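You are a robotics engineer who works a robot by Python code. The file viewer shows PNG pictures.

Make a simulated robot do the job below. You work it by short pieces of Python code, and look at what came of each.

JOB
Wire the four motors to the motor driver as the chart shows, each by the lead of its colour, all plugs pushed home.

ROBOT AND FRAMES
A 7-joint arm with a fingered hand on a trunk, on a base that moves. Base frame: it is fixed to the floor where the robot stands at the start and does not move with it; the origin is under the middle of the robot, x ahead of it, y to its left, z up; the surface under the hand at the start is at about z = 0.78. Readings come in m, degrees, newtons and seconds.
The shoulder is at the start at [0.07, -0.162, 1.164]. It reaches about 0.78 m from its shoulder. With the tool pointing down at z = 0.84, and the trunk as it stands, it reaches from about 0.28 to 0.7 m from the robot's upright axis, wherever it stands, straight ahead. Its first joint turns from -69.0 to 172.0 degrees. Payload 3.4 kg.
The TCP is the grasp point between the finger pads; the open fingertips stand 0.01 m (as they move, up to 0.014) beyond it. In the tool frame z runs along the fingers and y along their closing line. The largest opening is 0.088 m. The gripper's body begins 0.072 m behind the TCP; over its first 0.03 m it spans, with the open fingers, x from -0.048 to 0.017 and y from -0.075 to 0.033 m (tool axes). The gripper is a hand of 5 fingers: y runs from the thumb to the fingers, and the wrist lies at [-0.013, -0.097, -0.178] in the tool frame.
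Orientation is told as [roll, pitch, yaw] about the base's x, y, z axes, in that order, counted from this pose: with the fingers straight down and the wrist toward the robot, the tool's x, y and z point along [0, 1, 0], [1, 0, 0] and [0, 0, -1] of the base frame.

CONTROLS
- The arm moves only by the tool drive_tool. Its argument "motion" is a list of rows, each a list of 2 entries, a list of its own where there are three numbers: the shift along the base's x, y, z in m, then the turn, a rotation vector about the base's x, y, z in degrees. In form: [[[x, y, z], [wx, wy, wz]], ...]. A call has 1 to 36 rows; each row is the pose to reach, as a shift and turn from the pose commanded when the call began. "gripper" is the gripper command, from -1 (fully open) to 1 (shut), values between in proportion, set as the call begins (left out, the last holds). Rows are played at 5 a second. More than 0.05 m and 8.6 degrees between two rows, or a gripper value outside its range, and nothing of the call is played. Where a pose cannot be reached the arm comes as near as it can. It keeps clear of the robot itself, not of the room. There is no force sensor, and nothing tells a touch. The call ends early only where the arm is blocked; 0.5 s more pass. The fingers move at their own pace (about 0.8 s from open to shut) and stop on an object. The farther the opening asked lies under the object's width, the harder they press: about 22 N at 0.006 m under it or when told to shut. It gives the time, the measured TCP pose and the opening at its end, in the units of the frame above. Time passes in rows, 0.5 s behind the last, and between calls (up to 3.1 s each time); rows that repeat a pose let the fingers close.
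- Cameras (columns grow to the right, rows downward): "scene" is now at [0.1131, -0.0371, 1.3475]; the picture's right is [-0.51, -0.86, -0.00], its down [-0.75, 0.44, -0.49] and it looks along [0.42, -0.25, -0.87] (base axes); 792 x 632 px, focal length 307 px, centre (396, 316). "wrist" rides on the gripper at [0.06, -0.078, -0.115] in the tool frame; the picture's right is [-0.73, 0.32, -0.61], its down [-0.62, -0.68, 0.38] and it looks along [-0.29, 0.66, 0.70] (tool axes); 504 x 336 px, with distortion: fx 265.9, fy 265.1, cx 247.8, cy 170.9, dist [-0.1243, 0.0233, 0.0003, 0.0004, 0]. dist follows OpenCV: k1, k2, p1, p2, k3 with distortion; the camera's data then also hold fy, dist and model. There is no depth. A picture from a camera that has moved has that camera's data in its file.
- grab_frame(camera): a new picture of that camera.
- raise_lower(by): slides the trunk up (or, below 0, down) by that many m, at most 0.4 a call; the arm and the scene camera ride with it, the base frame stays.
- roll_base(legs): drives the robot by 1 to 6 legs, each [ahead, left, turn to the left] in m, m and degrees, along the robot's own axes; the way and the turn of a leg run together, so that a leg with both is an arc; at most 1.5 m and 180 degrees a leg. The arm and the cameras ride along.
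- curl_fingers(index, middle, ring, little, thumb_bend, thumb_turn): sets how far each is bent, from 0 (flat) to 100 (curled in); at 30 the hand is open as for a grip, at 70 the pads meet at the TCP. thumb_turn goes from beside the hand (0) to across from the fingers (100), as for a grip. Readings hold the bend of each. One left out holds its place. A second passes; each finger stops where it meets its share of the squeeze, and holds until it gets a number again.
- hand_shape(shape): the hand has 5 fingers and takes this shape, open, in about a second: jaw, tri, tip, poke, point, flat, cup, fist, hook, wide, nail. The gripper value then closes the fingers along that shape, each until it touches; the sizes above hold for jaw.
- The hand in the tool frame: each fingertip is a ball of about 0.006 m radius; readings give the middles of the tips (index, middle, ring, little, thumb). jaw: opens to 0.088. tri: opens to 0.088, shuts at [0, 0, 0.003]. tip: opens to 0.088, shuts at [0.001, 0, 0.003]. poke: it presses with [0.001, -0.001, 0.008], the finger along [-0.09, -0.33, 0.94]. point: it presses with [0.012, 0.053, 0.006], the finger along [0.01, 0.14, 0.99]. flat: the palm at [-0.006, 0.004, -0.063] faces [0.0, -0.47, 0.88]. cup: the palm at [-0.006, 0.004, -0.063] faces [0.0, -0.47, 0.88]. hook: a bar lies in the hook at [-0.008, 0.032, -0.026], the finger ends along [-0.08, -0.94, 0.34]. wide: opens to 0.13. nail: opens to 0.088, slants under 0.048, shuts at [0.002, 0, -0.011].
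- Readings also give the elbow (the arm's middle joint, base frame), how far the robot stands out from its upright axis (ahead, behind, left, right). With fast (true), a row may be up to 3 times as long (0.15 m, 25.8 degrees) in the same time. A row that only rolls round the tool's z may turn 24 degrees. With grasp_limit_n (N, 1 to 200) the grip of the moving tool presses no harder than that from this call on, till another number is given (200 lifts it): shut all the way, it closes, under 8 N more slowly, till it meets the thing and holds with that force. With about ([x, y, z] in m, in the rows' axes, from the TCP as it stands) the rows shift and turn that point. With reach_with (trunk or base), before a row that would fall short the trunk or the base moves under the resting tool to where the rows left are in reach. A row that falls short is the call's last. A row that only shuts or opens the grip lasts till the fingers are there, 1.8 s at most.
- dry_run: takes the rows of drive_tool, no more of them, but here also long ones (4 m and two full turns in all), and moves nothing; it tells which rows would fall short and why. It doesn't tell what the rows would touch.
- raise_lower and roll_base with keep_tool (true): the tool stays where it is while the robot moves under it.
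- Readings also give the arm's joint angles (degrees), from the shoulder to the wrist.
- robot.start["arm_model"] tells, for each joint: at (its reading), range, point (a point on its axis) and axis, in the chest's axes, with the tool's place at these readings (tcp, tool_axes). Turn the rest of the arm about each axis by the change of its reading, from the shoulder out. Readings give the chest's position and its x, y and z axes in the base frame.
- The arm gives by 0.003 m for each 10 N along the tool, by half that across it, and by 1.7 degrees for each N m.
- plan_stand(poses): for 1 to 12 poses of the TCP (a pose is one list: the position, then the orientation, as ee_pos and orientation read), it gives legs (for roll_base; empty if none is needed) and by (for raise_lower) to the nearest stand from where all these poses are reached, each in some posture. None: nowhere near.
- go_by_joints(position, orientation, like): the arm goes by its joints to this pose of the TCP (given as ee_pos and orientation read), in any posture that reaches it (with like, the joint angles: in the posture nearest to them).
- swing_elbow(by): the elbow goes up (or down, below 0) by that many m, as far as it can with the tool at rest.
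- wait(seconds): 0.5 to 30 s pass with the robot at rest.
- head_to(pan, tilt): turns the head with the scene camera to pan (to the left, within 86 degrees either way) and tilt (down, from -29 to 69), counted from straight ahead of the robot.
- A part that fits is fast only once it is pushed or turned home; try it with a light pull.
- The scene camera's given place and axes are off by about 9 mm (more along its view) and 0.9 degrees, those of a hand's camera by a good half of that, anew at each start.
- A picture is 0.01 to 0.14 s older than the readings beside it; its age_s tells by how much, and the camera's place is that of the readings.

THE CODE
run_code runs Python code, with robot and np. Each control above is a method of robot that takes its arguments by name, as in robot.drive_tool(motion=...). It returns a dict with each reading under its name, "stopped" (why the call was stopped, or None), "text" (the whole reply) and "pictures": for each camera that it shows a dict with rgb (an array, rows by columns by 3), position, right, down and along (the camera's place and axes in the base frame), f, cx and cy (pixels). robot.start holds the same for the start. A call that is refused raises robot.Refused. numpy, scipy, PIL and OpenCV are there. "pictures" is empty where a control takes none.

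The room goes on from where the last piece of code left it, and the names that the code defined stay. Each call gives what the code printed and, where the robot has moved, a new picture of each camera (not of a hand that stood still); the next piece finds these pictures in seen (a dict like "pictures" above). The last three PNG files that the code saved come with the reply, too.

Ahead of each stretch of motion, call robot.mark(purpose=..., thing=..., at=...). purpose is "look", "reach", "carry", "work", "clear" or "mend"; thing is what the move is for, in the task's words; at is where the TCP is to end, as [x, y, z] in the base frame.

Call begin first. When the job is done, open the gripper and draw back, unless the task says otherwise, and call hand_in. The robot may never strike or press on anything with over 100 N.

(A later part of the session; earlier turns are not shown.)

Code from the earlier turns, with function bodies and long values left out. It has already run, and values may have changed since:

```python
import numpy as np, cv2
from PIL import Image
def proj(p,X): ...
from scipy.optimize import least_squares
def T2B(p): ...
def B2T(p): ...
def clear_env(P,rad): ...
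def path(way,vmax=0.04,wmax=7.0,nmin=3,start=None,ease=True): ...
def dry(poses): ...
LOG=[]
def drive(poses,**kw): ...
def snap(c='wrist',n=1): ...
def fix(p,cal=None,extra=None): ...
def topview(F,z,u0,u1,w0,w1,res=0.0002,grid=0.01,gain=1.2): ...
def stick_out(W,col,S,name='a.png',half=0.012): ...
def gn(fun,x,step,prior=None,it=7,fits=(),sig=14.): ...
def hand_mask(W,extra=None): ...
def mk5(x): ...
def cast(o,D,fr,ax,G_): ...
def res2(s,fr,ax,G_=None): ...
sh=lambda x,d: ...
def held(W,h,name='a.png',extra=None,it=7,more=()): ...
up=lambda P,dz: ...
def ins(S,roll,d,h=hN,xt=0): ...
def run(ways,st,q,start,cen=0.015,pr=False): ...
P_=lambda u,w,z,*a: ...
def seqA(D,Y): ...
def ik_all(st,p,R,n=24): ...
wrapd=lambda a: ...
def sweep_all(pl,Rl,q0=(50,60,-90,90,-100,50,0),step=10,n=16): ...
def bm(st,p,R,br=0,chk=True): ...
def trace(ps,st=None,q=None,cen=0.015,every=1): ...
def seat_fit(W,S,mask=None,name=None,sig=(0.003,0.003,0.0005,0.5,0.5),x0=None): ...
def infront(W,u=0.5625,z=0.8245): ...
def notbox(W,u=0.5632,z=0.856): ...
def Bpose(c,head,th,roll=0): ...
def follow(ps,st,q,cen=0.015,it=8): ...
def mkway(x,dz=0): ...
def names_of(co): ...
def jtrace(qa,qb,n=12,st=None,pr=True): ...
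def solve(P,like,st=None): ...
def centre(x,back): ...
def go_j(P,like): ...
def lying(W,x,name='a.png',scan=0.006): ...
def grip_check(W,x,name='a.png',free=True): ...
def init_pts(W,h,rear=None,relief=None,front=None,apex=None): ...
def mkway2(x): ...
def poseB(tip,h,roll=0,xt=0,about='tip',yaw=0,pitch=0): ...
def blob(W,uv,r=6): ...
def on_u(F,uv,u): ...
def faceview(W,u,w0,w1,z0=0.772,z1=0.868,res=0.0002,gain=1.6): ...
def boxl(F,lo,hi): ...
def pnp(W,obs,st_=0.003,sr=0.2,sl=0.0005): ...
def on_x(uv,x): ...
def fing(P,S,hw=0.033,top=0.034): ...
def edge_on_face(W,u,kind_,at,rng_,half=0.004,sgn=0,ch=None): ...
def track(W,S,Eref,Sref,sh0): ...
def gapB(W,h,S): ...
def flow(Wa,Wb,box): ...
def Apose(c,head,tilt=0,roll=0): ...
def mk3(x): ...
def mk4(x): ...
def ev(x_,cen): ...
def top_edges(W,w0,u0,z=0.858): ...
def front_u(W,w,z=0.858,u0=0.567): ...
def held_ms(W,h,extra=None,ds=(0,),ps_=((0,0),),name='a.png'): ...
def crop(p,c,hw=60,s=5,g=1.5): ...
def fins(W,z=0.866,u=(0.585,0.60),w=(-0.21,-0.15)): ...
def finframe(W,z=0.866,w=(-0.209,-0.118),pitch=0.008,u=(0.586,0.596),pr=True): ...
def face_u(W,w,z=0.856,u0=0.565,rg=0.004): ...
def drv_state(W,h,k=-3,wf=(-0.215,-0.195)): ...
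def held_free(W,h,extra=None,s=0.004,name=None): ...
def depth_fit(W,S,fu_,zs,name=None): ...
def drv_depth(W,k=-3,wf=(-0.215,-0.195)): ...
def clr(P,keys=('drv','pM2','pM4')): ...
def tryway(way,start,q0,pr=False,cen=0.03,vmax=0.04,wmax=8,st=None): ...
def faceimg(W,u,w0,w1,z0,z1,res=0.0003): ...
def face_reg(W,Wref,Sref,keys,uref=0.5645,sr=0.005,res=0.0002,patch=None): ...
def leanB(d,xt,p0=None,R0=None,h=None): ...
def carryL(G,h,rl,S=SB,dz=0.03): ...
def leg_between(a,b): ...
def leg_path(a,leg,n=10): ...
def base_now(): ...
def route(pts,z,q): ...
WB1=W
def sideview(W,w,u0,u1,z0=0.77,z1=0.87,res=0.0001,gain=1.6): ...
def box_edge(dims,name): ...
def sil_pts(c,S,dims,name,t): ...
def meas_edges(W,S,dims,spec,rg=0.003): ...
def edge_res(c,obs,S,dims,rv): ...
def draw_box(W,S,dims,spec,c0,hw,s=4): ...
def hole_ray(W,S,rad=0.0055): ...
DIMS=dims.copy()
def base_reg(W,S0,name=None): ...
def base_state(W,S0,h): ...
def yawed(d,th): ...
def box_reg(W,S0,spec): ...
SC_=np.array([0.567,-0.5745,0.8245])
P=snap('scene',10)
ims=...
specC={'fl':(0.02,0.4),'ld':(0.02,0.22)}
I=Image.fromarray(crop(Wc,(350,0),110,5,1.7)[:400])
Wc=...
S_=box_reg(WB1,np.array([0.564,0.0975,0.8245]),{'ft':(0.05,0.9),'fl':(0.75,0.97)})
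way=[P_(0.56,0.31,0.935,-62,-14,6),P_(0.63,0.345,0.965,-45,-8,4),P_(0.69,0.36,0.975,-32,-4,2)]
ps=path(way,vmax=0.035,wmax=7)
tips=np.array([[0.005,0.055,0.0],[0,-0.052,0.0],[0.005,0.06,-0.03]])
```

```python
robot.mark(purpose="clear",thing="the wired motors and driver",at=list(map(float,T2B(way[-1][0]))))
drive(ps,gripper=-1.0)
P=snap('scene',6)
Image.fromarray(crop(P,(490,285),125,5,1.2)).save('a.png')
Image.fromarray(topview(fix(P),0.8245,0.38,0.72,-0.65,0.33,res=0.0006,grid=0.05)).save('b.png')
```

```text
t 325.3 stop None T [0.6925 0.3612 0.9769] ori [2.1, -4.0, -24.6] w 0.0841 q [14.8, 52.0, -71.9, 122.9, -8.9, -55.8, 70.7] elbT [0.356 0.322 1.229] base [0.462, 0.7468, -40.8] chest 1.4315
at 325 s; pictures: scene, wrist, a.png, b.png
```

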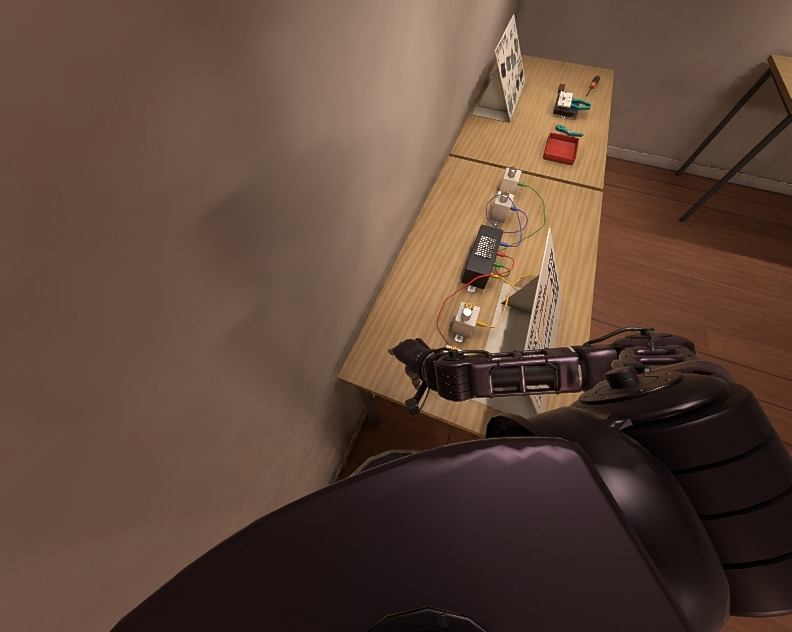

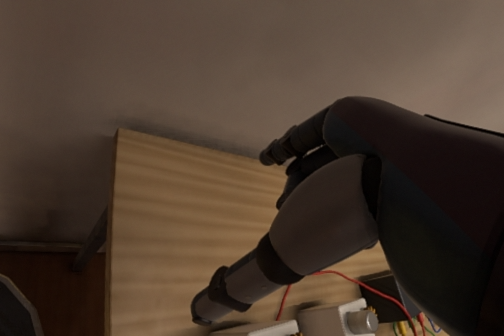

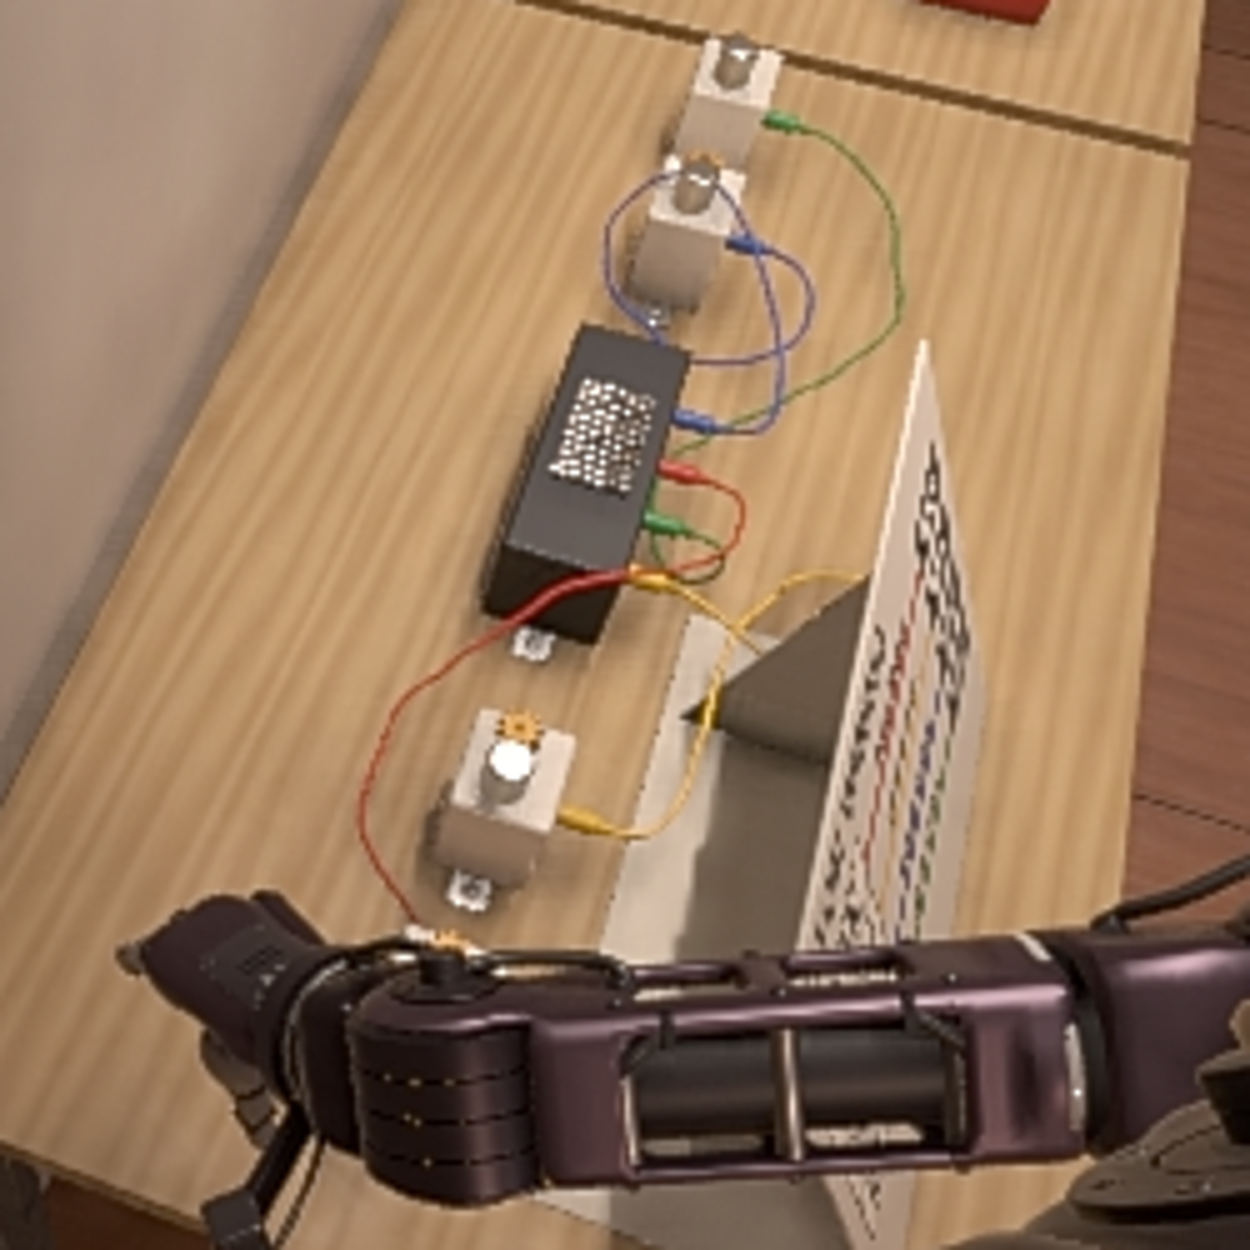

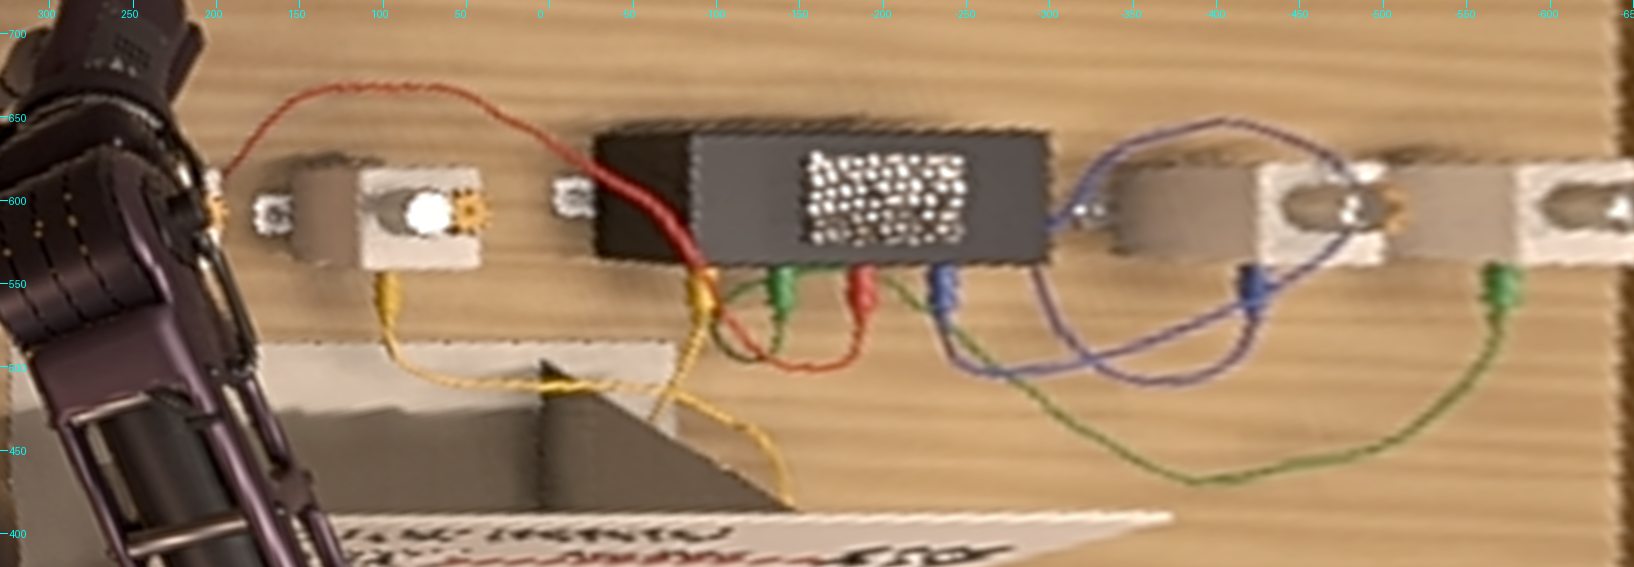

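Request:
hand_in()

```text
Handed in.
```

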